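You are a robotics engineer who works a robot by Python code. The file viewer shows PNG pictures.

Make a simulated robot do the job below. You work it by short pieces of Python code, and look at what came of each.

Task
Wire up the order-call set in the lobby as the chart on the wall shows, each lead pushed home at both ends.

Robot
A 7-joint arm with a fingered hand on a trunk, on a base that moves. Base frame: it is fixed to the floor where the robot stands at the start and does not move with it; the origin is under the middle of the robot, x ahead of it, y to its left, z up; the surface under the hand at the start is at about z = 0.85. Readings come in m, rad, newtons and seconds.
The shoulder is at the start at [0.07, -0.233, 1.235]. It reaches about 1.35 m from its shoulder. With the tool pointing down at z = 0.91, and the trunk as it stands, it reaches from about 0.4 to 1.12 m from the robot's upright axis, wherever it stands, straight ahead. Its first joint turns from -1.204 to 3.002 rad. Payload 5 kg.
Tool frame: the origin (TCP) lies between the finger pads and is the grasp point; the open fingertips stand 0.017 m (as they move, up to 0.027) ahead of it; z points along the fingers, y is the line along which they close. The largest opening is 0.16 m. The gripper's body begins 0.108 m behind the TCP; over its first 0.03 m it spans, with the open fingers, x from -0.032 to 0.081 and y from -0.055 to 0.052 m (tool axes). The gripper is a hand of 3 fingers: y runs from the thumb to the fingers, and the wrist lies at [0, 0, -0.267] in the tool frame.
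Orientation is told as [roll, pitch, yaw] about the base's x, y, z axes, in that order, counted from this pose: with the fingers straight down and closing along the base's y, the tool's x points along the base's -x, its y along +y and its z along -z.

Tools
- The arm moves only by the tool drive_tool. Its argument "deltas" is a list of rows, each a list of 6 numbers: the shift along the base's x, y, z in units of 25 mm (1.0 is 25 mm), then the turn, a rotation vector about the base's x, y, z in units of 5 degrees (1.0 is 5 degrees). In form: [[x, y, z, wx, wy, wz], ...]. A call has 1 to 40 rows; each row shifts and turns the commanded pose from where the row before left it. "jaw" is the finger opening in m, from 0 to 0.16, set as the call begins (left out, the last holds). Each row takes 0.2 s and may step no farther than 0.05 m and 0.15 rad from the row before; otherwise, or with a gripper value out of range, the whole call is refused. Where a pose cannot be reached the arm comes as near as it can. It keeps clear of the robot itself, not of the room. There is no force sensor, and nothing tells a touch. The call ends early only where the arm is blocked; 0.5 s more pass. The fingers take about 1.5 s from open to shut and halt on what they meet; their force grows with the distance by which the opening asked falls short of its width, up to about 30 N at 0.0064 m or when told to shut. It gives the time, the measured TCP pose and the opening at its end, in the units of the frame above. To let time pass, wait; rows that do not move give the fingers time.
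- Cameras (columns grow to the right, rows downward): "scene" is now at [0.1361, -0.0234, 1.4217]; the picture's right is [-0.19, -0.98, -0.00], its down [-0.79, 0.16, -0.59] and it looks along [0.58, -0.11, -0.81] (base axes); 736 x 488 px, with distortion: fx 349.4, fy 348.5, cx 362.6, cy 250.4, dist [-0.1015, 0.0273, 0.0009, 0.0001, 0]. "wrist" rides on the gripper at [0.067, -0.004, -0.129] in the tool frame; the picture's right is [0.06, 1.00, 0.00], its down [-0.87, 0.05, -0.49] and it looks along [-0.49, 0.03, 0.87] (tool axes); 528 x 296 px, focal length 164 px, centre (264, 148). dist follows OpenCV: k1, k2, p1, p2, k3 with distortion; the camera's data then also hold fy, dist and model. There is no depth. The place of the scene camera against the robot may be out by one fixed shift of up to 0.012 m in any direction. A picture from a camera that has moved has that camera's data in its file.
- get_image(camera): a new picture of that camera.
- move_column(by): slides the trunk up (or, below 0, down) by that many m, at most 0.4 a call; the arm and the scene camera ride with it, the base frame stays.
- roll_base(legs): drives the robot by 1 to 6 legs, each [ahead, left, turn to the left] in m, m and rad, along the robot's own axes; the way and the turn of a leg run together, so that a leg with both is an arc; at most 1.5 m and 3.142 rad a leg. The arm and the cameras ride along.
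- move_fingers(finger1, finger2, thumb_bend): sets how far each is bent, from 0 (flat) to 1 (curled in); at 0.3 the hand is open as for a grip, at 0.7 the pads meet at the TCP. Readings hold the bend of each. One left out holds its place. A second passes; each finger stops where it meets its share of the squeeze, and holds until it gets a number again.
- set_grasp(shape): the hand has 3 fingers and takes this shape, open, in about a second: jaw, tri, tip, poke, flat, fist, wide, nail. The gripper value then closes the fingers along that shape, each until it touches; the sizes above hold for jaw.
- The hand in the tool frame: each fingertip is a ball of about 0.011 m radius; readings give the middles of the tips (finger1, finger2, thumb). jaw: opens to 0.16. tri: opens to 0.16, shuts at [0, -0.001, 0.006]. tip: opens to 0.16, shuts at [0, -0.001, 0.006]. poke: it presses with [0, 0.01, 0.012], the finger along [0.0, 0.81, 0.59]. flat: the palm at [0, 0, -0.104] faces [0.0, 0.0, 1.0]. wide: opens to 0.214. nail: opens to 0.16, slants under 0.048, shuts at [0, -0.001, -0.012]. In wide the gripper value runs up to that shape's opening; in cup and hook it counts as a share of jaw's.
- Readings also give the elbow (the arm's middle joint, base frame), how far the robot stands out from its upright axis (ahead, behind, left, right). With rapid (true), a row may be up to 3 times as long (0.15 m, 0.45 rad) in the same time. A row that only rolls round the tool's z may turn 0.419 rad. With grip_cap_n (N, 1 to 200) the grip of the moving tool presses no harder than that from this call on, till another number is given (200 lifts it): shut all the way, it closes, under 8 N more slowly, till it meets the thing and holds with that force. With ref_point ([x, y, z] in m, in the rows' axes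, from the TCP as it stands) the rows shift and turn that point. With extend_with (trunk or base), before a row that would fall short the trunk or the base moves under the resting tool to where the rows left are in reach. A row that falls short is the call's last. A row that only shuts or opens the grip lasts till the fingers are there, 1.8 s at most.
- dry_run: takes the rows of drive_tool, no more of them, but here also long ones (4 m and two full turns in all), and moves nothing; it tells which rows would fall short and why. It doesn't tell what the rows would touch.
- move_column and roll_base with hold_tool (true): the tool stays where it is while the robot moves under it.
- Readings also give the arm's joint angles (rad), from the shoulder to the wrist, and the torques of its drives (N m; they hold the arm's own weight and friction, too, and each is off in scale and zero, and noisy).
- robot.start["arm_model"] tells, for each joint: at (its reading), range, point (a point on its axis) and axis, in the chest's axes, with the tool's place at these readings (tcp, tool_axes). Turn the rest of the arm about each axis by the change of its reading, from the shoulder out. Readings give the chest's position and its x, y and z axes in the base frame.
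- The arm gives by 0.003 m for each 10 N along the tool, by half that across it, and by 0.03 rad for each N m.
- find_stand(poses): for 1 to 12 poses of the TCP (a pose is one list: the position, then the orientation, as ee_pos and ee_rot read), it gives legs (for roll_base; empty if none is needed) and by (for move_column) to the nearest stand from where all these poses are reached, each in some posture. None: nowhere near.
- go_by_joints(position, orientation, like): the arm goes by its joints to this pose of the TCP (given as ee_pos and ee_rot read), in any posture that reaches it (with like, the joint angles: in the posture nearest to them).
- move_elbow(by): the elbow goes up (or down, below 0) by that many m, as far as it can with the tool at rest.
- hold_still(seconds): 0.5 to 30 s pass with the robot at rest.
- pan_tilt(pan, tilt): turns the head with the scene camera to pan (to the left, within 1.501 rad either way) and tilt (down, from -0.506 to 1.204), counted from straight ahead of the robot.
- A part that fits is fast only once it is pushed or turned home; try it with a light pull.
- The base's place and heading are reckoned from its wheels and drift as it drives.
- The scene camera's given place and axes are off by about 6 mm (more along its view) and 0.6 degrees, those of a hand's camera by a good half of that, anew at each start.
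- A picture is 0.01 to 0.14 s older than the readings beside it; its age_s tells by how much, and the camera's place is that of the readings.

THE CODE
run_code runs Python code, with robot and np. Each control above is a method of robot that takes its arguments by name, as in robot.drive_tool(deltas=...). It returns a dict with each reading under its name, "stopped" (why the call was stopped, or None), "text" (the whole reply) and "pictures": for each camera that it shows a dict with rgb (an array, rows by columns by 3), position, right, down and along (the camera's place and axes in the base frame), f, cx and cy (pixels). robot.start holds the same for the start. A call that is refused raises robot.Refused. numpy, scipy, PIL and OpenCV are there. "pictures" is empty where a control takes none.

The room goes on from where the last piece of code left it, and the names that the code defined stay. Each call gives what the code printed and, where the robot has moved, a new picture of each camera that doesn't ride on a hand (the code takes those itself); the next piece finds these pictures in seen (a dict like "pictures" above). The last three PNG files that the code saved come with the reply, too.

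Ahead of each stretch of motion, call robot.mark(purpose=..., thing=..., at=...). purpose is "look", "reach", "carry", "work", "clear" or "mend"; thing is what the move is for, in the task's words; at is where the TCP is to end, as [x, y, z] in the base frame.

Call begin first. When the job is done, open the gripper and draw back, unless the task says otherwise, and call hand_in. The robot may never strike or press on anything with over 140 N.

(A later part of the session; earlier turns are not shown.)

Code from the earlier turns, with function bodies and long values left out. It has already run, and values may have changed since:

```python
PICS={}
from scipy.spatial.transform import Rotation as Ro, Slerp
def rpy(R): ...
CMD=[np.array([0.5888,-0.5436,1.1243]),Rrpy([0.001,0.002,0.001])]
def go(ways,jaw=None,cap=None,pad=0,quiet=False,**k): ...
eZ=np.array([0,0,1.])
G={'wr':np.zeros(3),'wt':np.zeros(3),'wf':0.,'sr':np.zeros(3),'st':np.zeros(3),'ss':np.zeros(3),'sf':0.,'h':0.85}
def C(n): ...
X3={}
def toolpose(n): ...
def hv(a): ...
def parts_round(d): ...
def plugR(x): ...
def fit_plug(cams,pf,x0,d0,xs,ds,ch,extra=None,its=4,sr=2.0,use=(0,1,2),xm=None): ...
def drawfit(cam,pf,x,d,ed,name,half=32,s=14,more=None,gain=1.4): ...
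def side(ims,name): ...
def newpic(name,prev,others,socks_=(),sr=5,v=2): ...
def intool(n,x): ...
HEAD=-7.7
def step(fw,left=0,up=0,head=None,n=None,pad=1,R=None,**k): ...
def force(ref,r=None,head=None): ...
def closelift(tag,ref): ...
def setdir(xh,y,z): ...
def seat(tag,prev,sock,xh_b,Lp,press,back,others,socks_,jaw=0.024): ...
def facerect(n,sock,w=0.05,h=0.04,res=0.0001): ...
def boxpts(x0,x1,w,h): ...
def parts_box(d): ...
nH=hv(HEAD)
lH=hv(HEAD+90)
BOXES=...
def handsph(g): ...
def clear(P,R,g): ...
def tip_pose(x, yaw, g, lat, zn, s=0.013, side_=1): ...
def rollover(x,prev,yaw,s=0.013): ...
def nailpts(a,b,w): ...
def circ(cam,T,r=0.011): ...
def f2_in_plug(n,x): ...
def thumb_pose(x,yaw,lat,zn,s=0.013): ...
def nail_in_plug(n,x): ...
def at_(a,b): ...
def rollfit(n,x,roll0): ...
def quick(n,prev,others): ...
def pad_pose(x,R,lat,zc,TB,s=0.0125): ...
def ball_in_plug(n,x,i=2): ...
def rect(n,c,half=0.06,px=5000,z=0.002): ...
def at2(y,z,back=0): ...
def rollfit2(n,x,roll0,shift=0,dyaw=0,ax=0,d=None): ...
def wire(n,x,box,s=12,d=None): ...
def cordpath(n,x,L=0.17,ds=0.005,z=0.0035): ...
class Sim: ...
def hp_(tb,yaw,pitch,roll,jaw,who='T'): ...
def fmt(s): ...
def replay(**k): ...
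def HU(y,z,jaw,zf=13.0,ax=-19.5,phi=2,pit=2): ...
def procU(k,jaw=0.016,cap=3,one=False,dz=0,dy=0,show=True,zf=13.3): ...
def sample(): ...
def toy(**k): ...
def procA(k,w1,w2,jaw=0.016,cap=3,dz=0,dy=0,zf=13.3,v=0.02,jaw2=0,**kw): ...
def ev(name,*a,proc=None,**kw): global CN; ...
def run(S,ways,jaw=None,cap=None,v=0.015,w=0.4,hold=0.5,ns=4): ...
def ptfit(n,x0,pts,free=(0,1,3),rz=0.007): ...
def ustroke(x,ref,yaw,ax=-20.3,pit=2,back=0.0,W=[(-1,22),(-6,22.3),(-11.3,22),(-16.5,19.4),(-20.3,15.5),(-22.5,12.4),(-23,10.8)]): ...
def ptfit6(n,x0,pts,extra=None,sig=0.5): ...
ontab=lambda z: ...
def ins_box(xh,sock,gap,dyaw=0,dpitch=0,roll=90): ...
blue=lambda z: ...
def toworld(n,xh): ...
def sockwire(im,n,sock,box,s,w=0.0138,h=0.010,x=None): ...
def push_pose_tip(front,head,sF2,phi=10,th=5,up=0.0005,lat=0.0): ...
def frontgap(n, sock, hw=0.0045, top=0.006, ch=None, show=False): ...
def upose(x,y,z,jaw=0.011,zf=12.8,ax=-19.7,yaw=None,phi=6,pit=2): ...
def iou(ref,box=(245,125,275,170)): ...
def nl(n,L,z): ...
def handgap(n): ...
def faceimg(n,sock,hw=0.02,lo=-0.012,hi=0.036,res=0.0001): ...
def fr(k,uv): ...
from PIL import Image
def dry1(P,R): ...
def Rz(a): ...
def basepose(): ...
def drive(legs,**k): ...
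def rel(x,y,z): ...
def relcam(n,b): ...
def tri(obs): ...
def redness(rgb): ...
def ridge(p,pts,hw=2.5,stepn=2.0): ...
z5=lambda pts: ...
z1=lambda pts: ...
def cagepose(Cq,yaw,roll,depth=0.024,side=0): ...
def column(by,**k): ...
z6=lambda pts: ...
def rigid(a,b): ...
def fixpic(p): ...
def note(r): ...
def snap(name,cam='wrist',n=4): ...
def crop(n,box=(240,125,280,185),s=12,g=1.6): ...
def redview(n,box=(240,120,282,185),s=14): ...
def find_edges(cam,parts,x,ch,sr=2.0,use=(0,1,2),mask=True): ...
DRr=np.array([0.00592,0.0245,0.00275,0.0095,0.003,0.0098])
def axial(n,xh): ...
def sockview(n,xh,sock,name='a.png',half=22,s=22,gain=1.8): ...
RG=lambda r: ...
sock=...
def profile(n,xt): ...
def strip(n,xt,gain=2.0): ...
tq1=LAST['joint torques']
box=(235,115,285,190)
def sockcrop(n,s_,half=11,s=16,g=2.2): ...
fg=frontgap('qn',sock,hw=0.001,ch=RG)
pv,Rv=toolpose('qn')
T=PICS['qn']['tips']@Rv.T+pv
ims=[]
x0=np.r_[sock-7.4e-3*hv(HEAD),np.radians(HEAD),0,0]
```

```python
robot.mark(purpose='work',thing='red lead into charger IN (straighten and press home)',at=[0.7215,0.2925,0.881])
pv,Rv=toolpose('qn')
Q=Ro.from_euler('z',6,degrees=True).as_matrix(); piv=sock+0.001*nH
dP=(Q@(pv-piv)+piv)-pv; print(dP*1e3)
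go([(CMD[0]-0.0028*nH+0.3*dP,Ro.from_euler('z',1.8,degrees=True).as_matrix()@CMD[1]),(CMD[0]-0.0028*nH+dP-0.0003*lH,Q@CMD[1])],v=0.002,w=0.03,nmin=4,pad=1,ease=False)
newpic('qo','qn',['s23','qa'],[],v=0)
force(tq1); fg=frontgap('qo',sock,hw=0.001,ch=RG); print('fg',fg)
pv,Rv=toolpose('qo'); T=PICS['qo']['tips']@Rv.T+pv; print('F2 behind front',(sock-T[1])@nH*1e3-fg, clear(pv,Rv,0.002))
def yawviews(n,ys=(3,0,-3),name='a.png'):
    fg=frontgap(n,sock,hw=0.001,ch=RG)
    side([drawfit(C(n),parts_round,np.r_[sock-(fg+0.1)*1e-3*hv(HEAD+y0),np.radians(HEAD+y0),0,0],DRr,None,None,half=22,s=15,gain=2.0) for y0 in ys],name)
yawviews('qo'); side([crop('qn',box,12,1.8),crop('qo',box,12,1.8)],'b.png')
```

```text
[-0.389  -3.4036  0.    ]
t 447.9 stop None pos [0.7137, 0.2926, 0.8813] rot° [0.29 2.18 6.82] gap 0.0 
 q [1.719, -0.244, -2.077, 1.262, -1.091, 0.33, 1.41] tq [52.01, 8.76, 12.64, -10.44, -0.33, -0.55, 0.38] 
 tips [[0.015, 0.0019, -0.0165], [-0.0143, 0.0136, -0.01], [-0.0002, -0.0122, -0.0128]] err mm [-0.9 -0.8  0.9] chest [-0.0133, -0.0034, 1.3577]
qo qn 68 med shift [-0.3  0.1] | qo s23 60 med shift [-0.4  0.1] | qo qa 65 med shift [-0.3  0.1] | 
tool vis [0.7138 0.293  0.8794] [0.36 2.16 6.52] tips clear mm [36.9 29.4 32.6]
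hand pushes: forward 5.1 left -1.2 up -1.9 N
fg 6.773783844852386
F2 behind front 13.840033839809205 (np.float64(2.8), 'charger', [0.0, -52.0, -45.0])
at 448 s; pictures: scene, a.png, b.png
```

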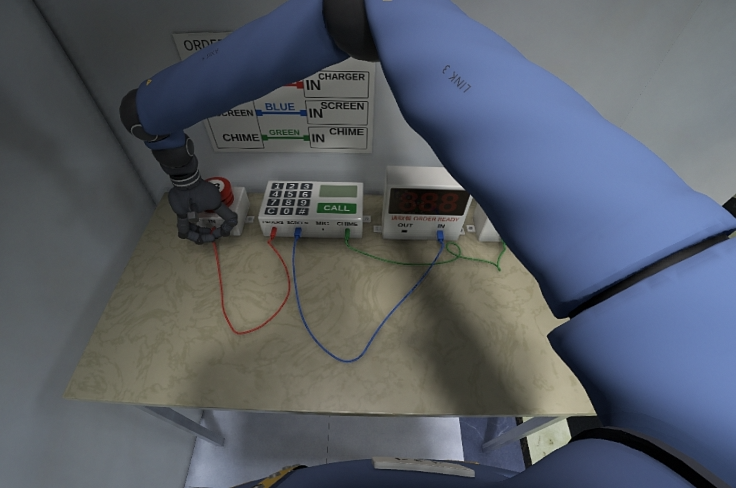

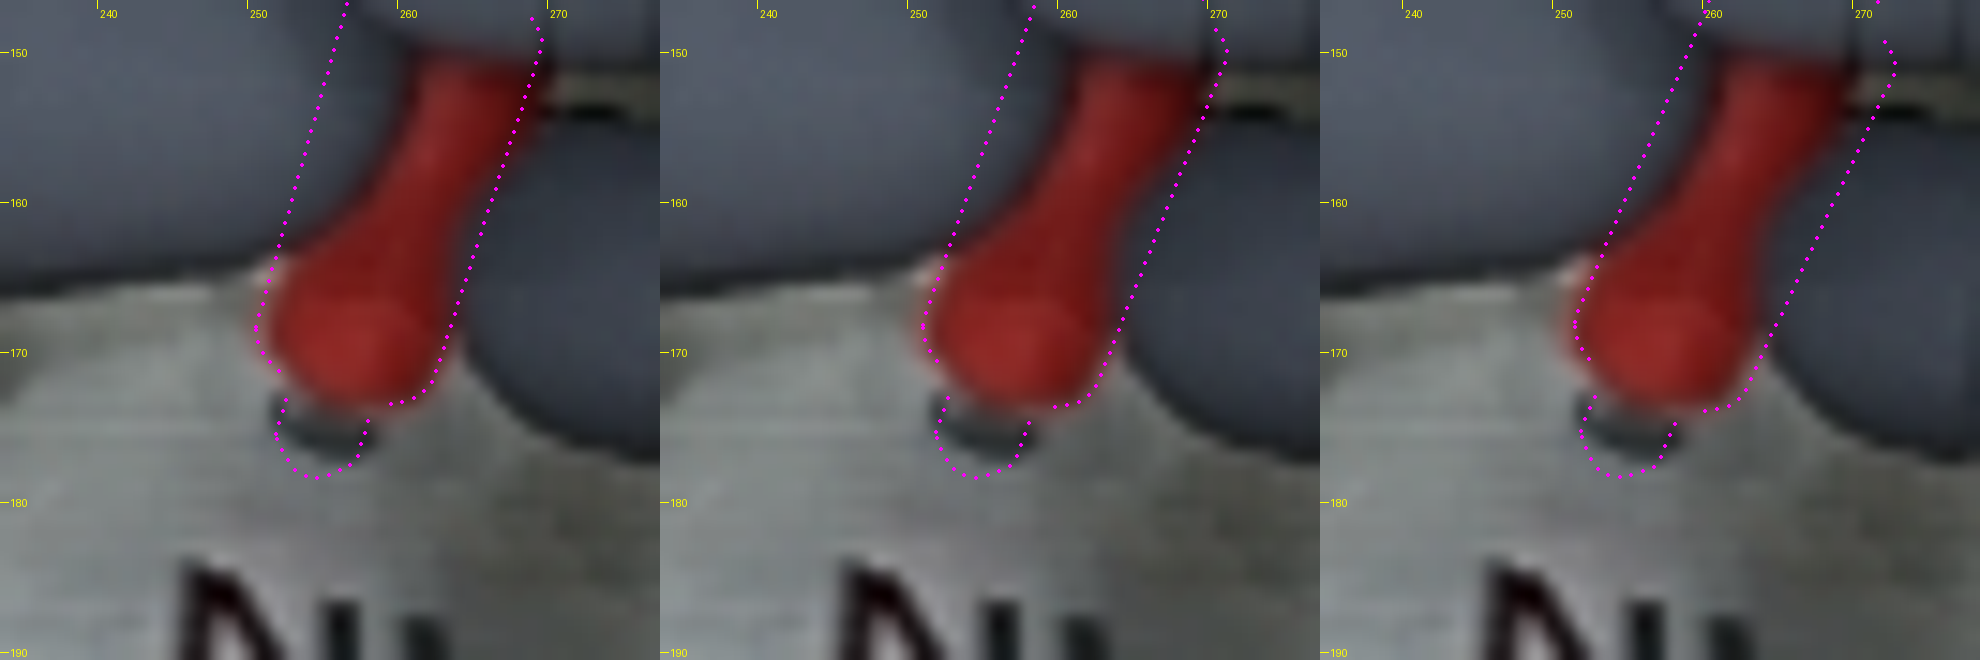

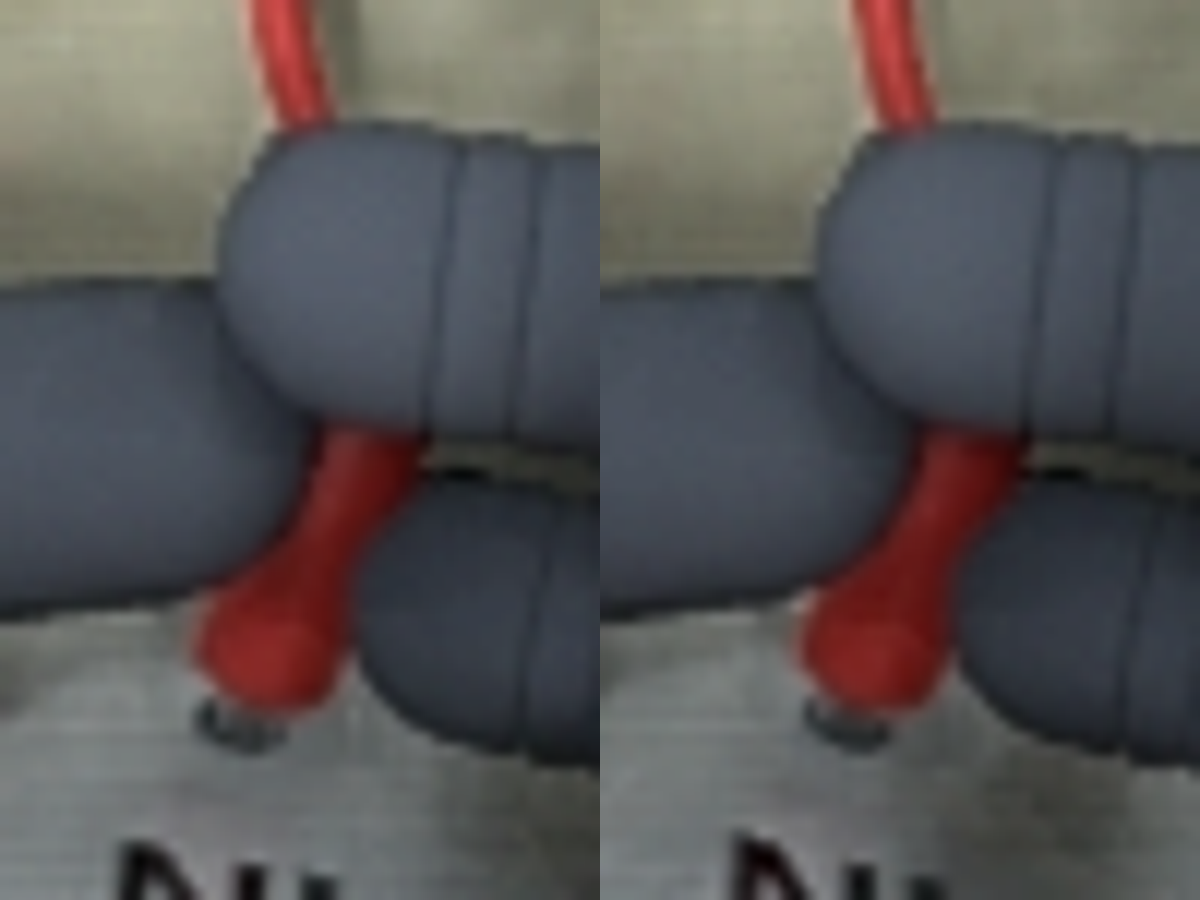

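```python
pv,Rv=toolpose('qo')
def clear_all(P,R,g,k=4):
    s=handsph(g); W=s[:,:3]@R.T+P; out=[]
    for nm,(l0,l1,h) in BOXES.items():
        n0=0.6996+(0.012 if nm=='pagers' else 0)
        d=np.linalg.norm(np.c_[np.maximum(n0-W@nH,0),np.maximum(np.maximum(l0-W@lH,W@lH-l1),0),np.maximum(W[:,2]-G['h']-h,0)],axis=1)-s[:,3]
        for i in range(len(s)): out.append((round(float(d[i])*1e3,1),nm,np.round(s[i]*1e3).tolist(),np.round([(0.6996-W[i]@nH)*1e3,W[i]@lH*1e3,(W[i,2]-G['h'])*1e3]).tolist()))
    return sorted(out)[:k]
for f in (0,0.0035,0.0072):
    for o in clear_all(pv+f*nH,Rv,0.002): print(f,o)
Image.fromarray(np.clip(PICS['qo']['rgb']*1.6,0,255).astype(np.uint8)).resize((1584,888),Image.BICUBIC).save('b.png')
```

```text
0 (3.8, 'charger', [0.0, -52.0, -45.0, 15.0], [17.0, 335.0, 76.0])
0 (5.2, 'charger', [0.0, -44.0, -35.0, 14.0], [19.0, 343.0, 65.0])
0 (7.3, 'pagers', [-18.0, -38.0, -120.0, 16.0], [0.0, 354.0, 150.0])
0 (8.0, 'charger', [0.0, -61.0, -56.0, 16.0], [14.0, 327.0, 86.0])
0.0035 (0.6, 'charger', [0.0, -52.0, -45.0, 15.0], [13.0, 335.0, 76.0])
0.0035 (1.7, 'charger', [0.0, -44.0, -35.0, 14.0], [16.0, 343.0, 65.0])
0.0035 (4.7, 'charger', [0.0, -36.0, -24.0, 14.0], [18.0, 351.0, 55.0])
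0.0035 (4.9, 'charger', [-15.0, 12.0, -12.0, 11.0], [16.0, 401.0, 43.0])
0.0072 (-2.4, 'charger', [0.0, -52.0, -45.0, 15.0], [10.0, 335.0, 76.0])
0.0072 (-2.0, 'charger', [0.0, -44.0, -35.0, 14.0], [12.0, 343.0, 65.0])
0.0072 (1.0, 'charger', [0.0, -36.0, -24.0, 14.0], [15.0, 351.0, 55.0])
0.0072 (1.2, 'charger', [-15.0, 12.0, -12.0, 11.0], [12.0, 401.0, 43.0])
at 448 s; pictures: b.png
```

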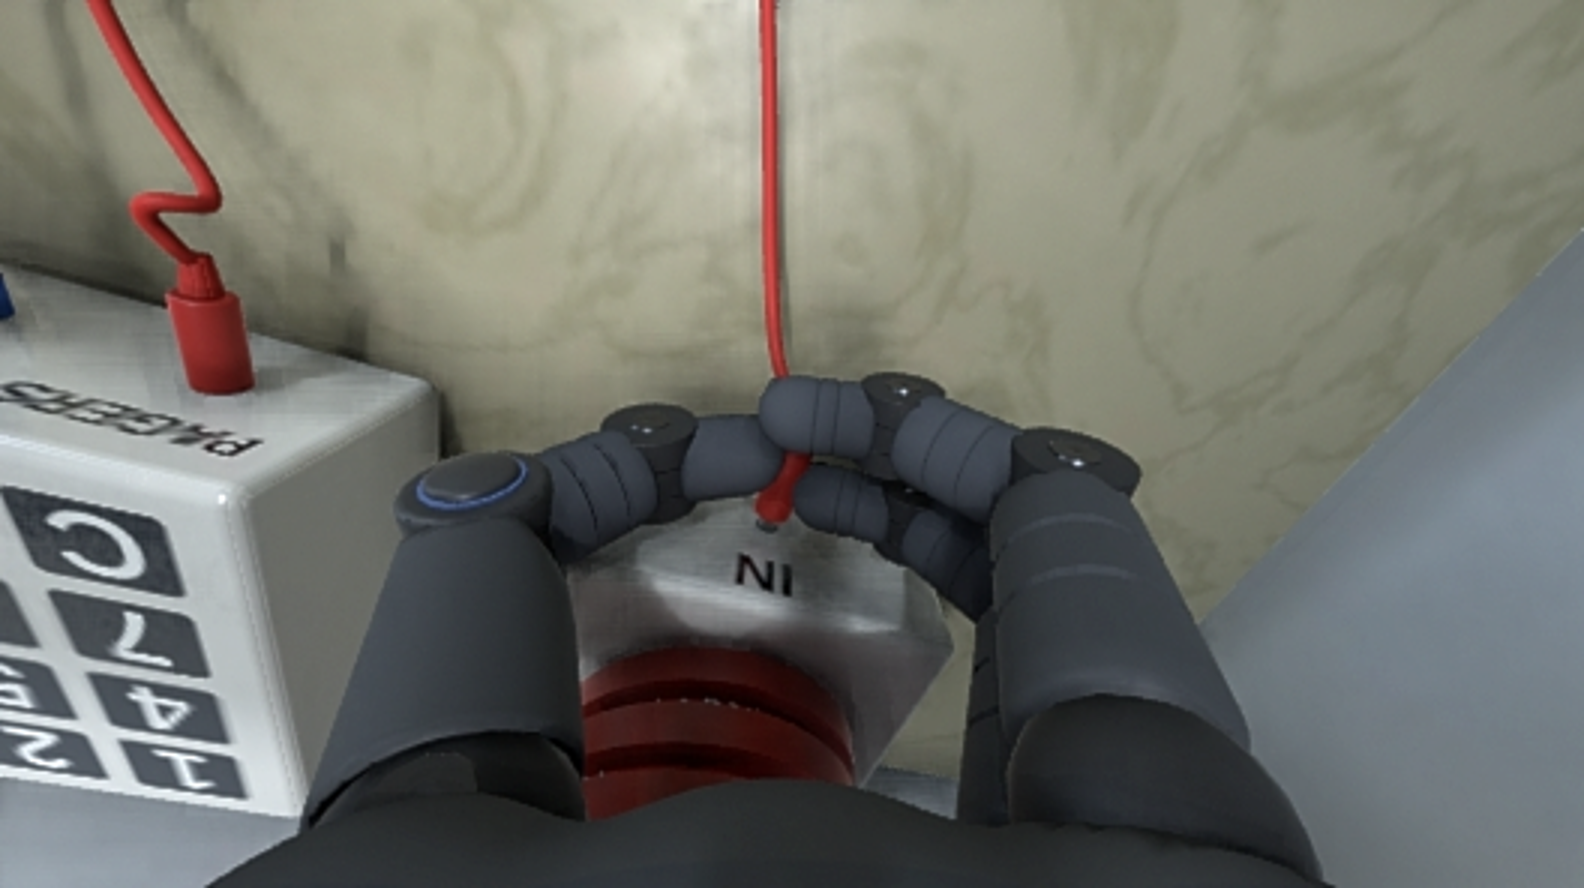

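```python
step(4.2,n=4)
newpic('qp','qo',['s23','qa'],[],v=0)
force(tq1); fg=frontgap('qp',sock,hw=0.001,ch=RG); print('fg',fg)
pv,Rv=toolpose('qp'); T=PICS['qp']['tips']@Rv.T+pv; print('F2 behind front',(sock-T[1])@nH*1e3-fg, clear_all(pv,Rv,0.002,2))
yawviews('qp'); side([crop('qo',box,12,1.8),crop('qp',box,12,1.8)],'b.png')
```

```text
t 448.9 stop None pos [0.7146, 0.2925, 0.8803] rot° [0.29 2.29 6.93] gap 0.0 
 q [1.717, -0.244, -2.079, 1.257, -1.093, 0.333, 1.405] tq [54.14, 9.6, 11.52, -14.13, -0.27, -1.67, 0.28] 
 tips [[0.015, 0.0019, -0.0165], [-0.0143, 0.0136, -0.01], [-0.0002, -0.0122, -0.0128]] err mm [-4.1 -0.3 -0.1] chest [-0.0142, -0.0031, 1.3552]
qp qo 73 med shift [-0.5 -0.3] | qp s23 59 med shift [-0.4 -0.2] | qp qa 64 med shift [-0.4 -0.2] | 
tool vis [0.7144 0.2931 0.8794] [0.25 2.39 6.76] tips clear mm [37.  29.3 32.6]
hand pushes: forward 9.6 left -0.4 up -1.9 N
fg 6.2913949993429785
F2 behind front 13.759992850476985 [(2.9, 'charger', [0.0, -52.0, -45.0, 15.0], [16.0, 336.0, 76.0]), (4.3, 'charger', [0.0, -44.0, -35.0, 14.0], [18.0, 344.0, 65.0])]
at 449 s; pictures: scene, a.png, b.png
```

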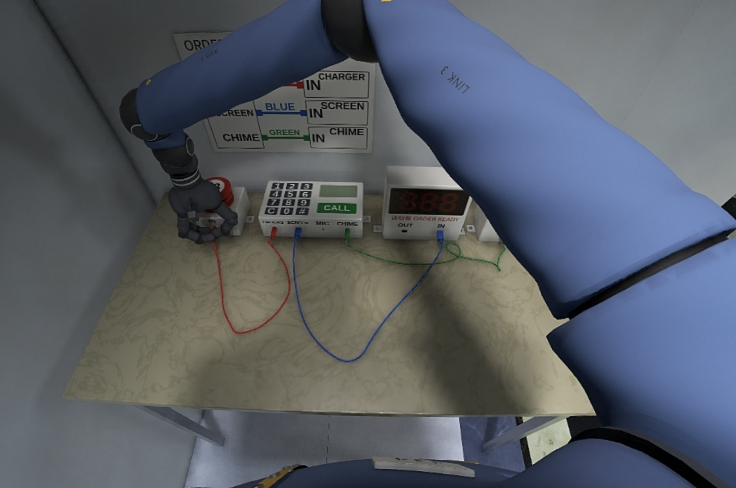

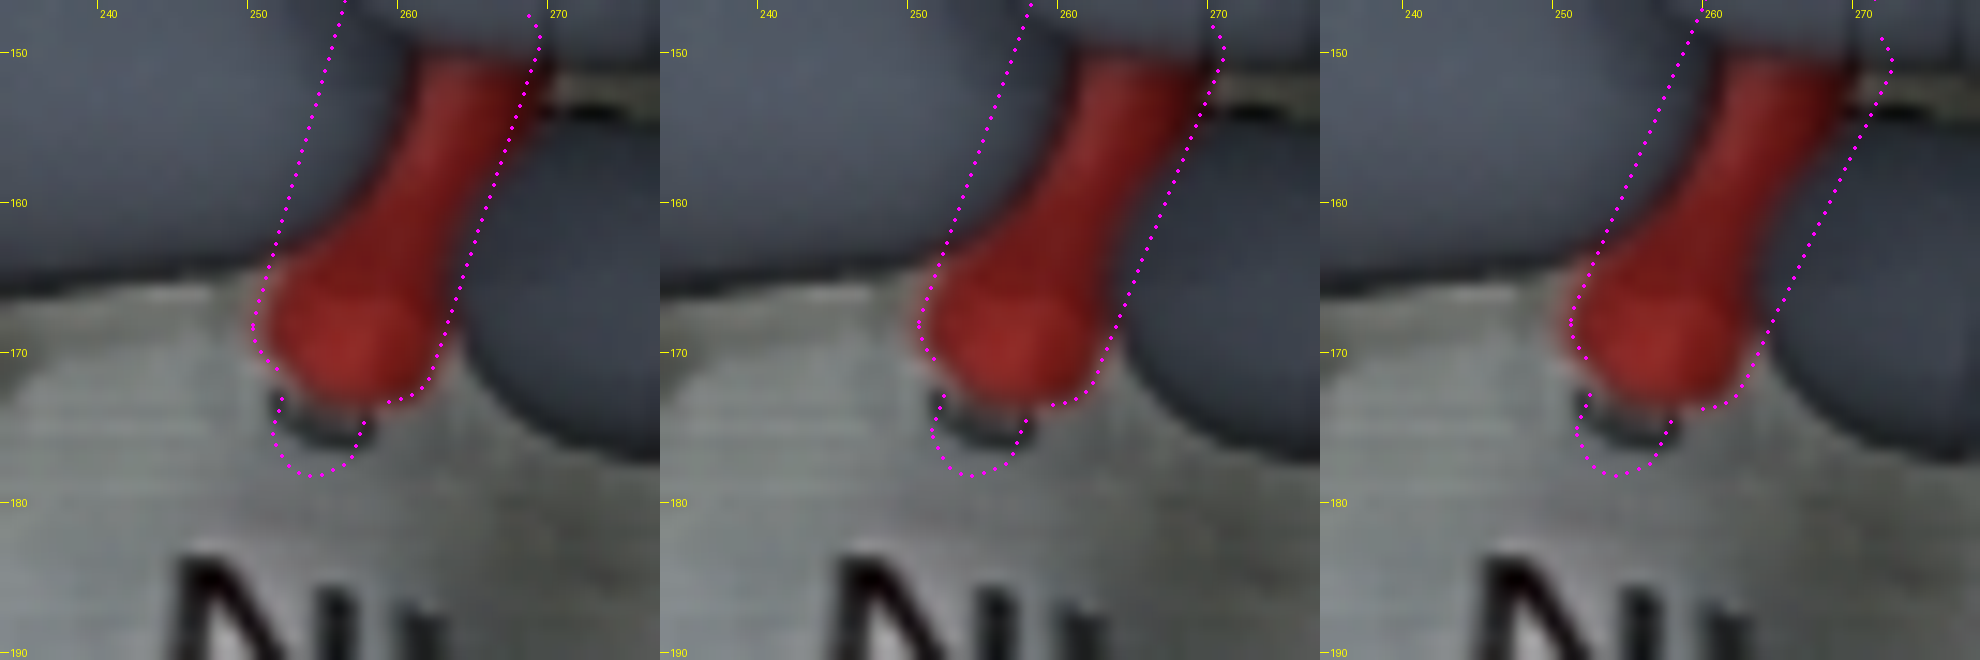

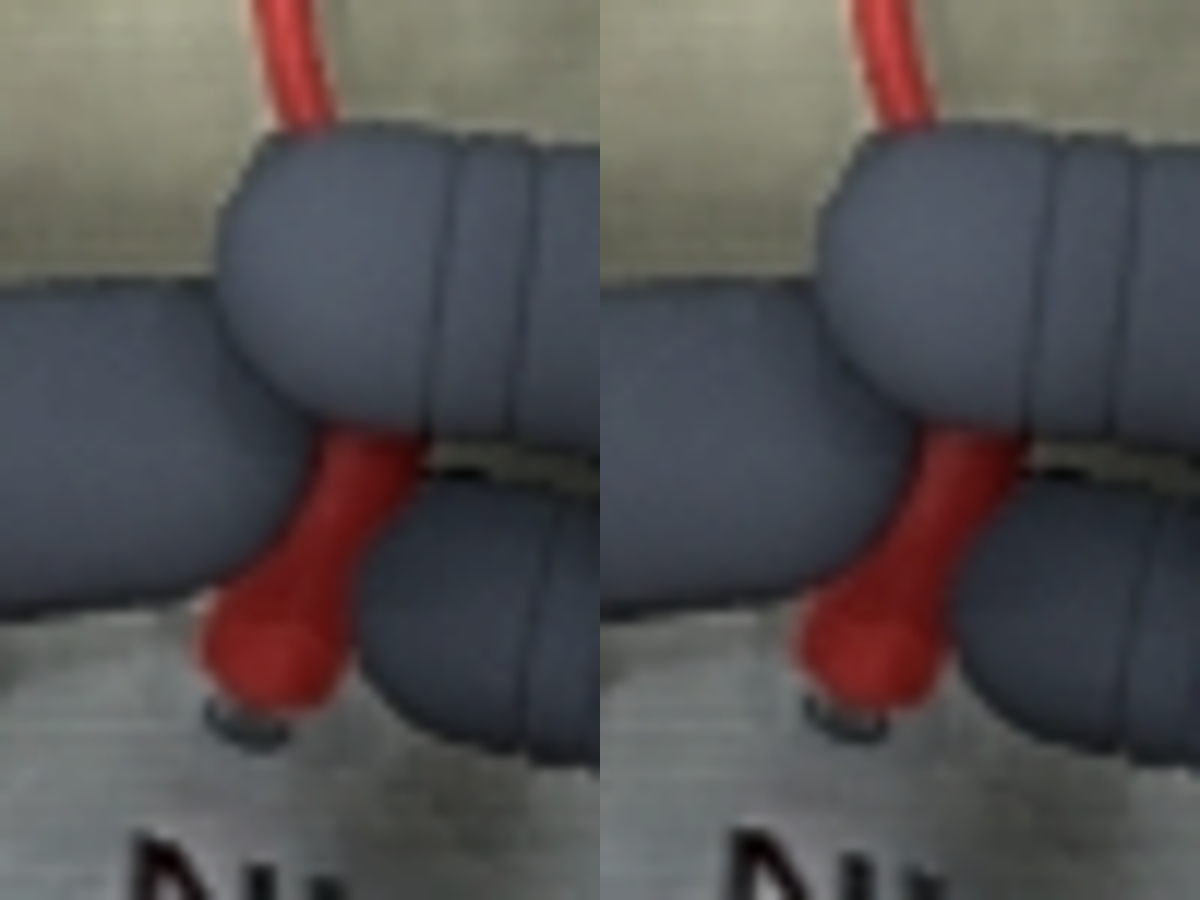

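```python
ims=[]
for n,s_,y0 in [('po',X3['pagers'],0),('pj',X3['pagers'],0),('pk',X3['pagers'],0),('qd',sock,0),('qe',sock,1),('qf',sock,2),('qg',sock,2),('qi',sock,1),('qk',sock,0),('ql',sock,0),('qm',sock,0),('qp',sock,0)]:
    fg=frontgap(n,s_,hw=0.001,ch=RG)
    xt=intool(n,np.r_[s_-fg*1e-3*hv(HEAD+y0),np.radians(HEAD+y0),0,0])
    print(np.round(xt[:3]*1e3,1),end=' ')
    ims.append(strip(n,xt))
Image.fromarray(np.hstack([i[::2,::2] for i in ims])).save('a.png')
```

```text
[-26.3  -3.5  -2.5] po front off 0.1 rear dark line -26.40 rear rise -25.60
[-25.5  -1.5  -2.1] pj front off 0.0 rear dark line -26.40 rear rise -25.70
[-25.2  -2.   -3. ] pk front off -0.1 rear dark line -26.70 rear rise -25.90
[-22.4  -4.   -5.4] qd front off 0.0 rear dark line -26.90 rear rise -26.20
[-19.1  -3.5  -5.5] qe front off -0.1 rear dark line -27.00 rear rise -26.30
[-19.   -3.3  -5.4] qf front off 0.0 rear dark line -26.90 rear rise -26.10
[-18.7  -3.1  -5.4] qg front off -0.1 rear dark line -27.00 rear rise -26.20
[-19.   -3.3  -5.6] qi front off 0.0 rear dark line -27.40 rear rise -26.70
[-24.4  -4.3  -5.8] qk front off 0.1 rear dark line -27.60 rear rise -26.80
[-25.7  -4.6  -6.3] ql front off 0.0 rear dark line -27.40 rear rise -26.80
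[-25.9  -4.6  -6.3] qm front off 0.1 rear dark line -27.80 rear rise -27.20
[-24.2  -3.7  -6.2] qp front off 0.0 rear dark line -26.10 rear rise -25.00
at 449 s; pictures: a.png
```

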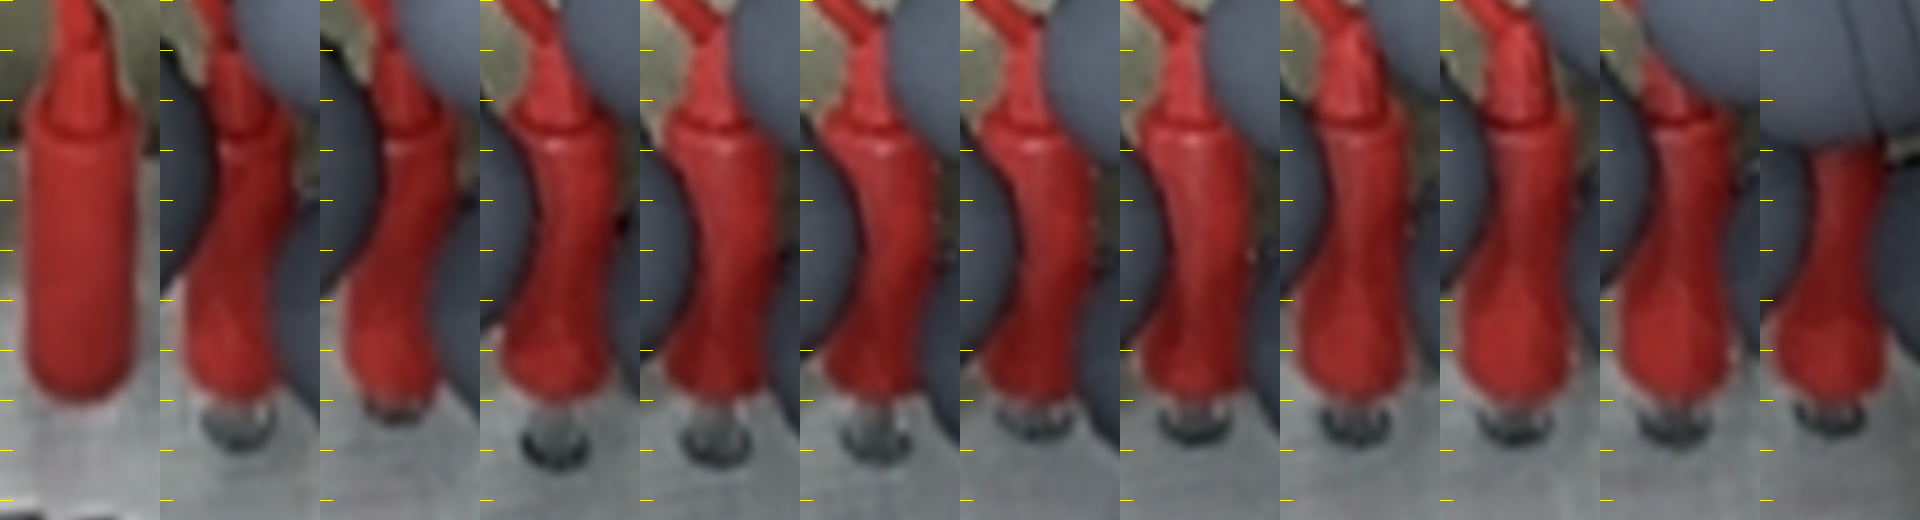

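```python
go([(CMD[0]+0.0031*eZ,CMD[1])],v=0.001,nmin=4,pad=1,ease=False)
newpic('qq','qp',['s23','qa'],[],v=0)
force(tq1); fg=frontgap('qq',sock,hw=0.001,ch=RG); print('fg',fg)
pv,Rv=toolpose('qq'); T=PICS['qq']['tips']@Rv.T+pv; print('F2 behind front',(sock-T[1])@nH*1e3-fg, clear_all(pv,Rv,0.002,2))
yawviews('qq'); side([crop('qp',box,12,1.8),crop('qq',box,12,1.8)],'b.png')
```

```text
t 450.0 stop None pos [0.7154, 0.2929, 0.8833] rot° [0.17 2.41 6.87] gap 0.0 
 q [1.721, -0.246, -2.075, 1.255, -1.094, 0.337, 1.403] tq [55.61, 9.3, 12.83, -13.08, -0.54, -1.15, 0.27] 
 tips [[0.015, 0.0019, -0.0165], [-0.0143, 0.0136, -0.01], [-0.0002, -0.0122, -0.0128]] err mm [-3.3  0.1 -0.2] chest [-0.0132, -0.004, 1.3562]
qq qp 71 med shift [0.1 0.8] | qq s23 62 med shift [0.1 0.8] | qq qa 62 med shift [0.1 0.8] | 
tool vis [0.7155 0.2934 0.8817] [0.22 2.41 6.76] tips clear mm [39.3 31.6 34.9]
hand pushes: forward 7.7 left -1.4 up 1.6 N
fg 4.505169952467394
F2 behind front 14.516802437128622 [(3.2, 'charger', [0.0, -52.0, -45.0, 15.0], [15.0, 336.0, 78.0]), (3.2, 'charger', [0.0, -44.0, -35.0, 14.0], [17.0, 344.0, 68.0])]
at 450 s; pictures: scene, a.png, b.png
```

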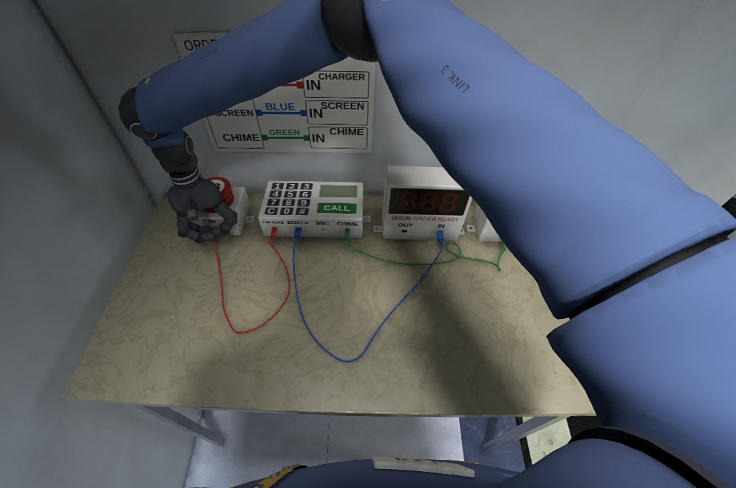

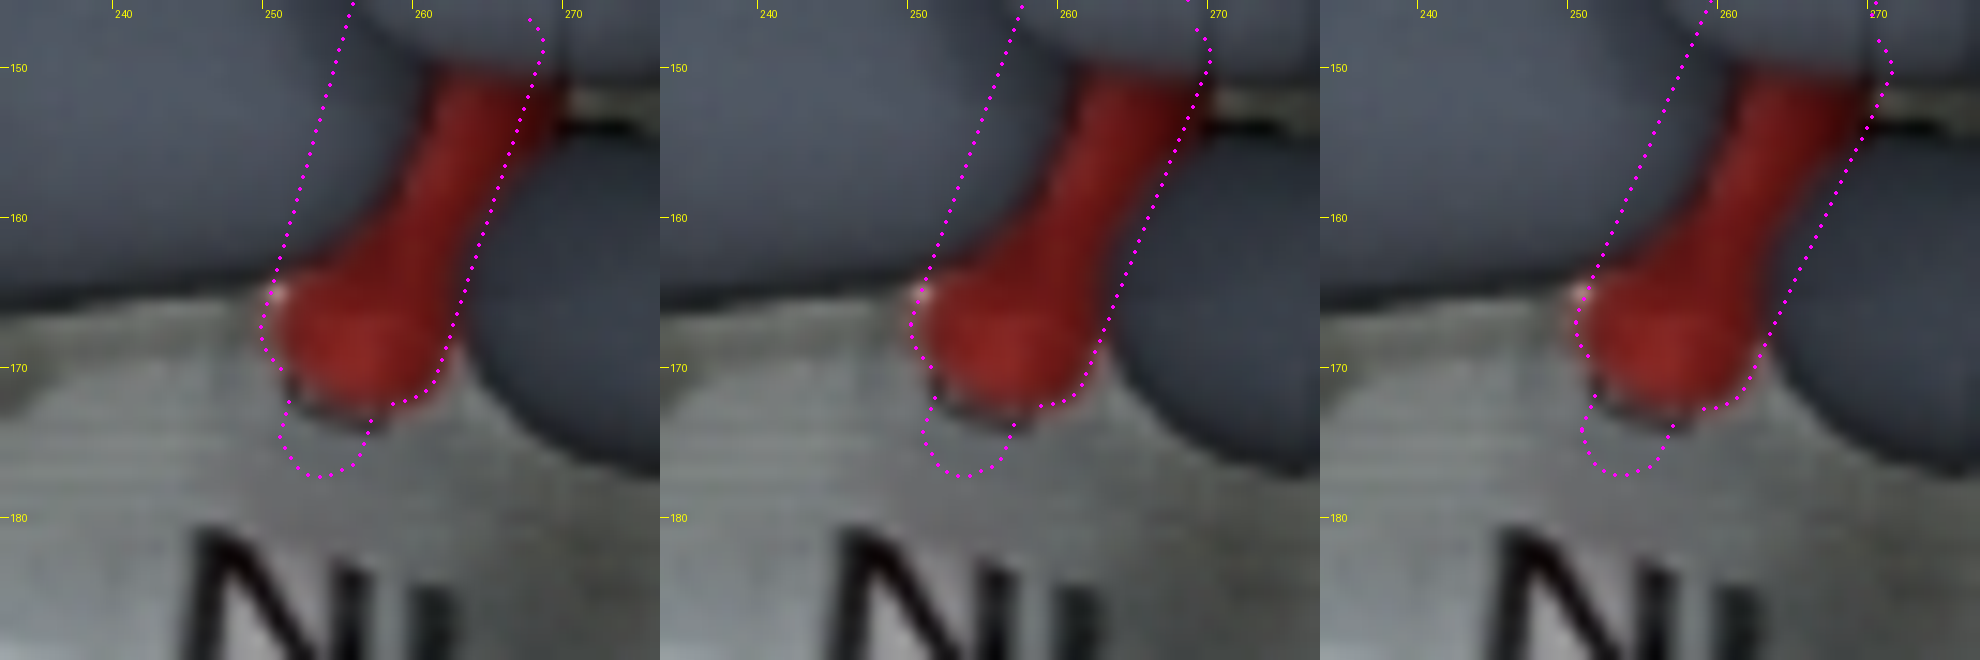

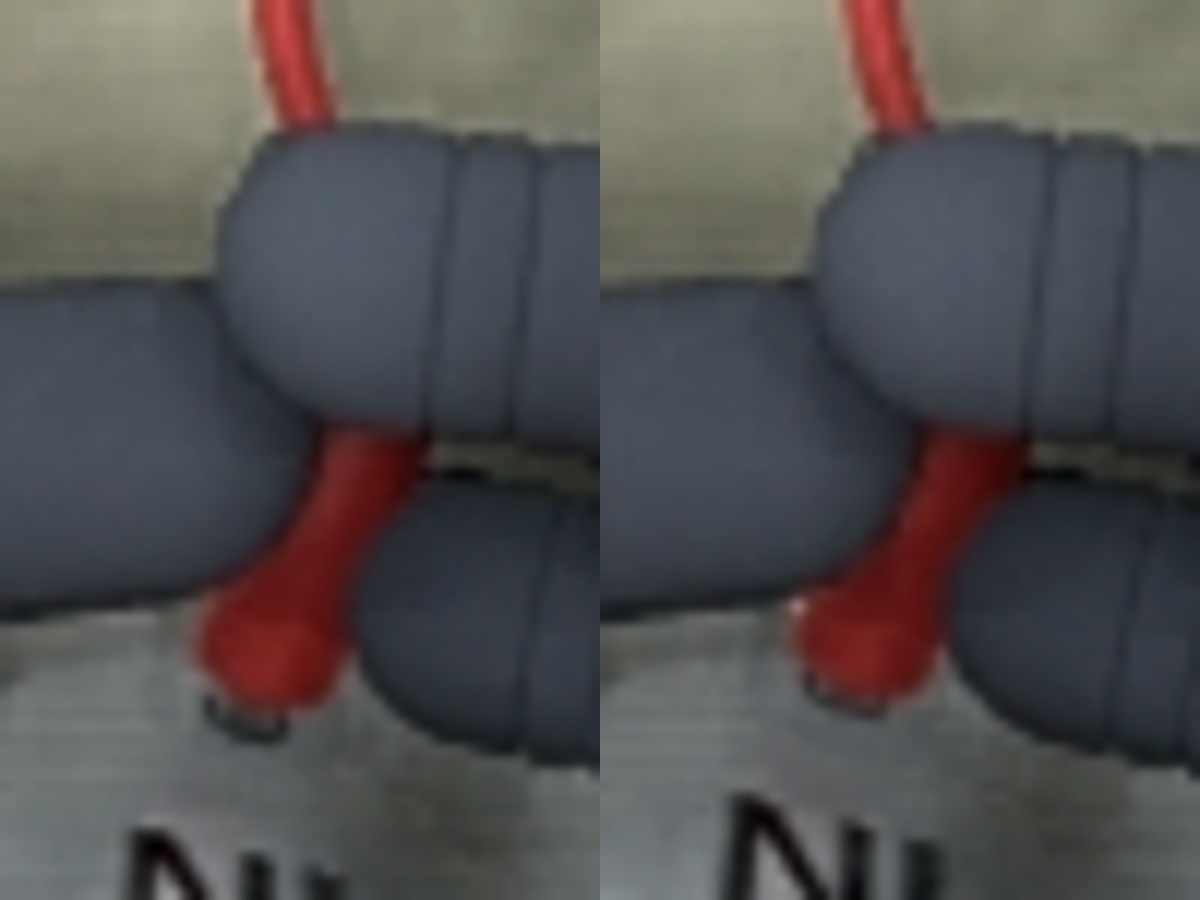

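```python
pv,Rv=toolpose('qq'); gc=np.array([-0.007,0.0005,-0.003])
Q=Ro.from_rotvec(np.radians(-2.0)*lH).as_matrix()@Ro.from_euler('z',-1.2,degrees=True).as_matrix()
dP=Rv@gc-Q@Rv@gc; print(dP*1e3,np.degrees(rpy(Q@Rv)))
print(clear_all(pv+dP+0.0046*nH,Q@Rv,0.002,3))
go([(CMD[0]+dP+0.0055*nH-0.0002*lH,Q@CMD[1])],cap=26,v=0.0015,w=0.02,nmin=5,pad=1,ease=False)
newpic('qr','qq',['s23','qa'],[],v=0)
force(tq1); fg=frontgap('qr',sock,hw=0.001,ch=RG); print('fg',fg)
pv,Rv=toolpose('qr'); T=PICS['qr']['tips']@Rv.T+pv; print('F2 behind front',(sock-T[1])@nH*1e3-fg, clear_all(pv,Rv,0.002,3))
yawviews('qr'); side([crop('qq',box,12,1.8),crop('qr',box,12,1.8)],'b.png')
```

```text
[ 0.0715  0.134  -0.2363] [-0.2391  0.4668  5.5522]
[(0.7, 'charger', [0.0, -44.0, -35.0, 14.0], [15.0, 344.0, 68.0]), (1.7, 'charger', [0.0, -52.0, -45.0, 15.0], [13.0, 336.0, 78.0]), (2.3, 'charger', [-15.0, 12.0, -12.0, 11.0], [13.0, 402.0, 45.0])]
t 451.5 stop None pos [0.721, 0.2924, 0.884] rot° [-0.57  0.23  5.73] gap 0.0 
 q [1.724, -0.246, -2.077, 1.269, -1.096, 0.297, 1.435] tq [56.05, 11.62, 11.69, -13.58, -1.07, -1.95, 0.35] 
 tips [[0.0149, 0.0015, -0.0152], [-0.0143, 0.0137, -0.009], [0.0006, -0.0116, -0.0118]] err mm [-3.2  0.4  0.7] chest [-0.0136, -0.0038, 1.3563]
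qr qq 70 med shift [ 0.3 -0.7] | qr s23 64 med shift [ 0.4 -0.7] | qr qa 60 med shift [ 0.3 -0.9] | 
tool vis [0.7201 0.2926 0.882 ] [-0.47  0.27  5.61] tips clear mm [37.7 31.3 34.4]
hand pushes: forward 10.3 left -2.4 up 0.6 N
fg 0.9243909181997889
F2 behind front 13.484014248492462 [(0.8, 'charger', [0.0, -44.0, -35.0, 14.0], [15.0, 344.0, 68.0]), (2.2, 'charger', [0.0, -52.0, -45.0, 15.0], [13.0, 336.0, 79.0]), (2.3, 'charger', [-15.0, 12.0, -12.0, 11.0], [13.0, 402.0, 46.0])]
at 452 s; pictures: scene, a.png, b.png
```

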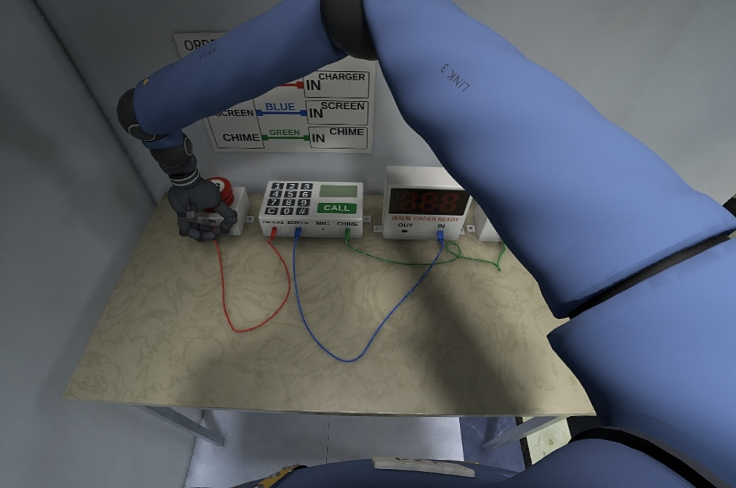

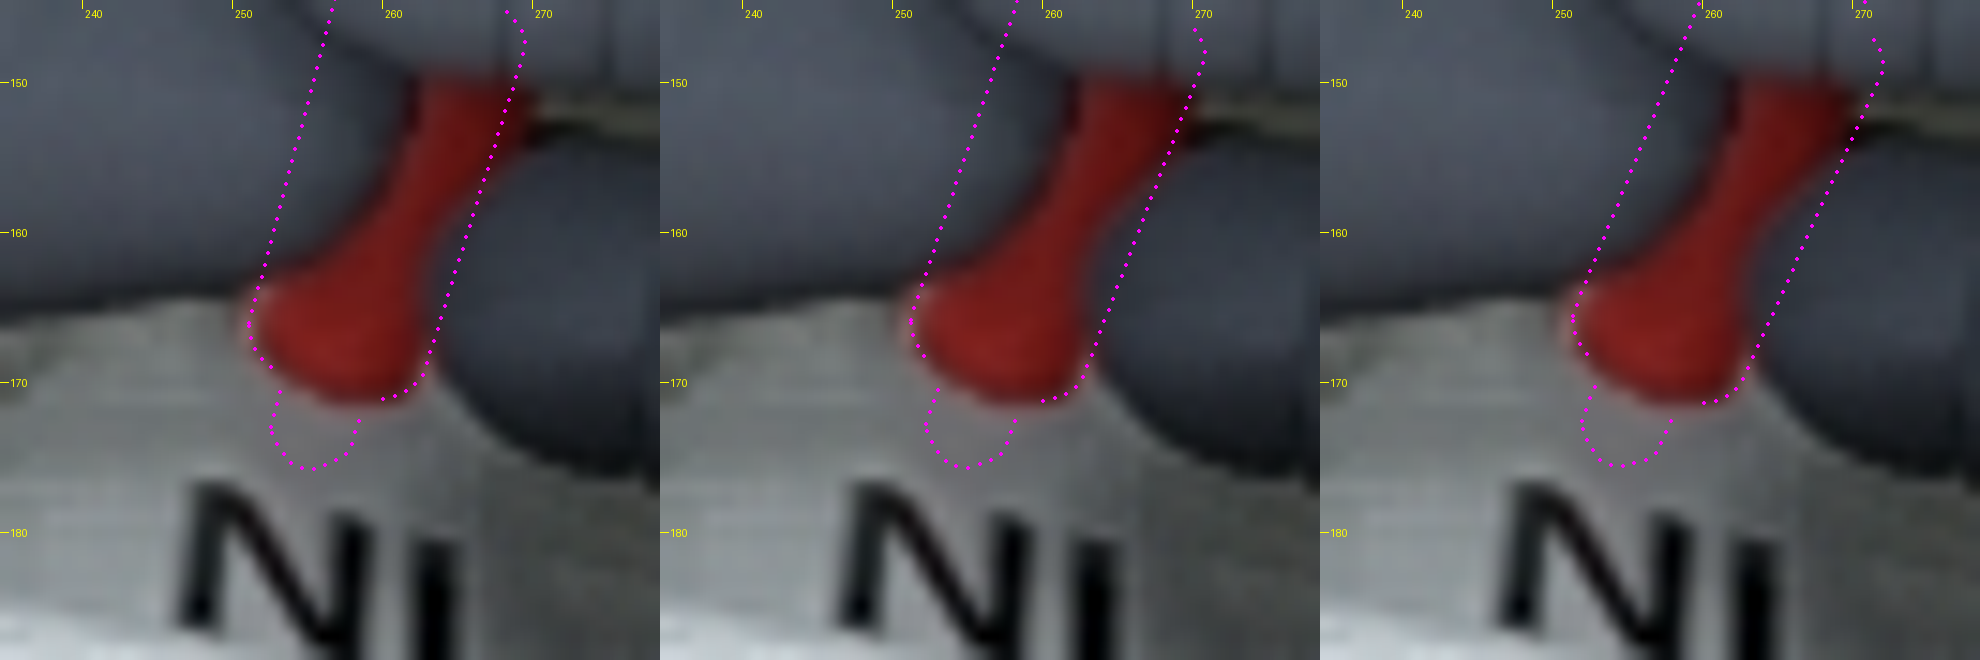

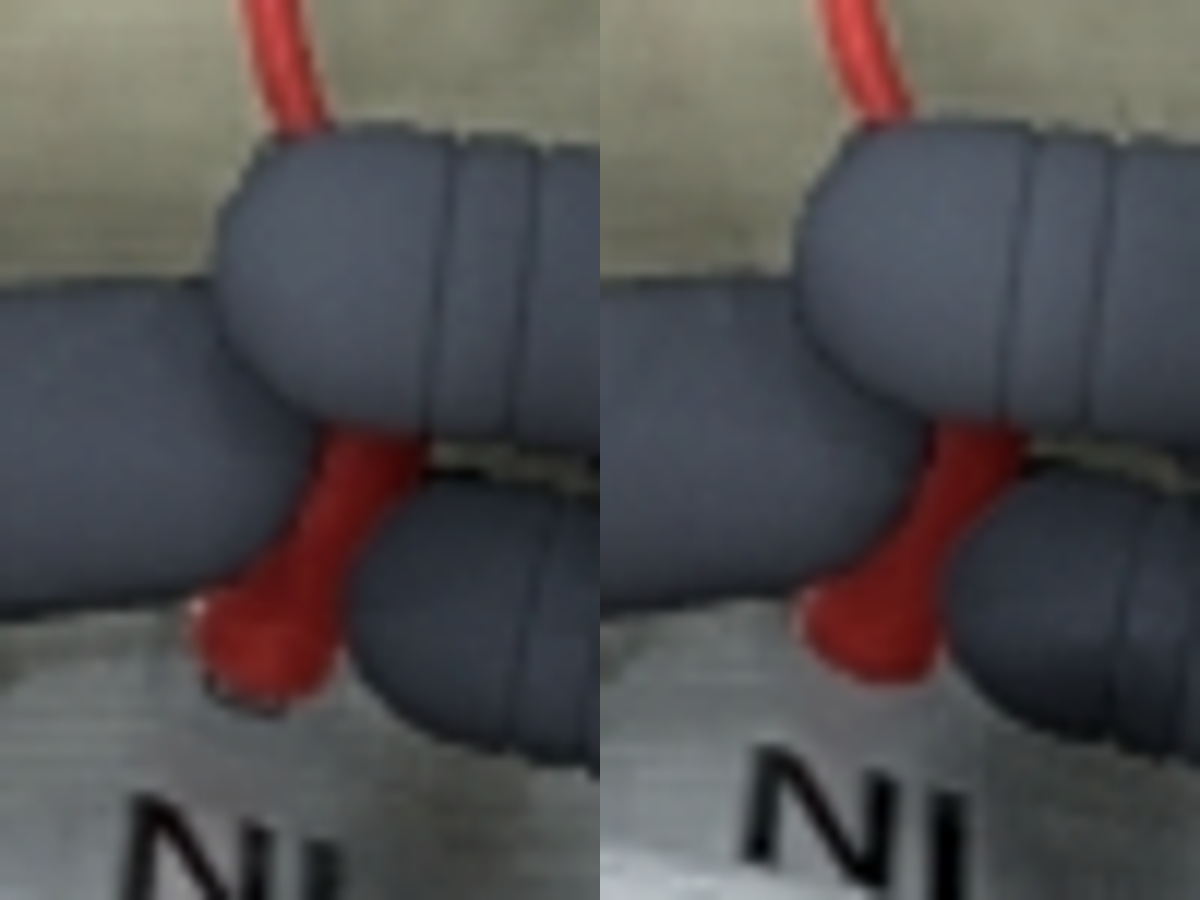

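```python
pv,Rv=toolpose('qr')
Q=Ro.from_rotvec(np.radians(-1.5)*lH).as_matrix()@Ro.from_euler('z',-0.8,degrees=True).as_matrix()
dP=Rv@gc-Q@Rv@gc
print(clear_all(pv+dP+0.0014*nH,Q@Rv,0.002,3))
go([(CMD[0]+dP+0.0052*nH+0.0002*lH,Q@CMD[1])],v=0.0015,w=0.02,nmin=4,pad=1,ease=False)
newpic('qs','qr',['s23','qa'],[],v=0)
force(tq1); fg=frontgap('qs',sock,hw=0.001,ch=RG); print('fg',fg)
pv,Rv=toolpose('qs'); T=PICS['qs']['tips']@Rv.T+pv; print('F2 behind front',(sock-T[1])@nH*1e3-fg, clear_all(pv,Rv,0.002,3))
side([crop('qr',box,12,1.8),crop('qs',box,12,1.8)],'b.png')
```

```text
[(0.8, 'charger', [0.0, -44.0, -35.0, 14.0], [15.0, 344.0, 68.0]), (1.0, 'charger', [-15.0, 12.0, -12.0, 11.0], [12.0, 402.0, 46.0]), (1.9, 'charger', [-15.0, 20.0, -16.0, 12.0], [14.0, 409.0, 50.0])]
t 452.6 stop None pos [0.7215, 0.2923, 0.8838] rot° [-0.74 -1.03  5.33] gap 0.0 
 q [1.724, -0.246, -2.077, 1.276, -1.094, 0.276, 1.449] tq [59.08, 16.68, 9.97, -19.76, -0.02, -4.73, 0.19] 
 tips [[0.0147, 0.001, -0.0139], [-0.0143, 0.0137, -0.009], [0.0003, -0.0107, -0.0106]] err mm [-8.   0.7  0.7] chest [-0.0157, -0.0026, 1.3573]
qs qr 74 med shift [0.8 0.3] | qs s23 61 med shift [0.7 0.4] | qs qa 57 med shift [0.7 0.3] | 
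tool vis [0.7206 0.2924 0.8817] [-0.58 -0.78  5.23] tips clear mm [36.  31.3 33. ]
hand pushes: forward 20.8 left 1.7 up -2.2 N
fg 1.0653315309043836
F2 behind front 12.859223553170608 [(1.1, 'charger', [0.0, -44.0, -35.0, 14.0], [15.0, 344.0, 68.0]), (1.9, 'charger', [-15.0, 12.0, -12.0, 11.0], [13.0, 402.0, 46.0]), (2.6, 'charger', [0.0, -52.0, -45.0, 15.0], [14.0, 336.0, 79.0])]
at 453 s; pictures: scene, b.png
```

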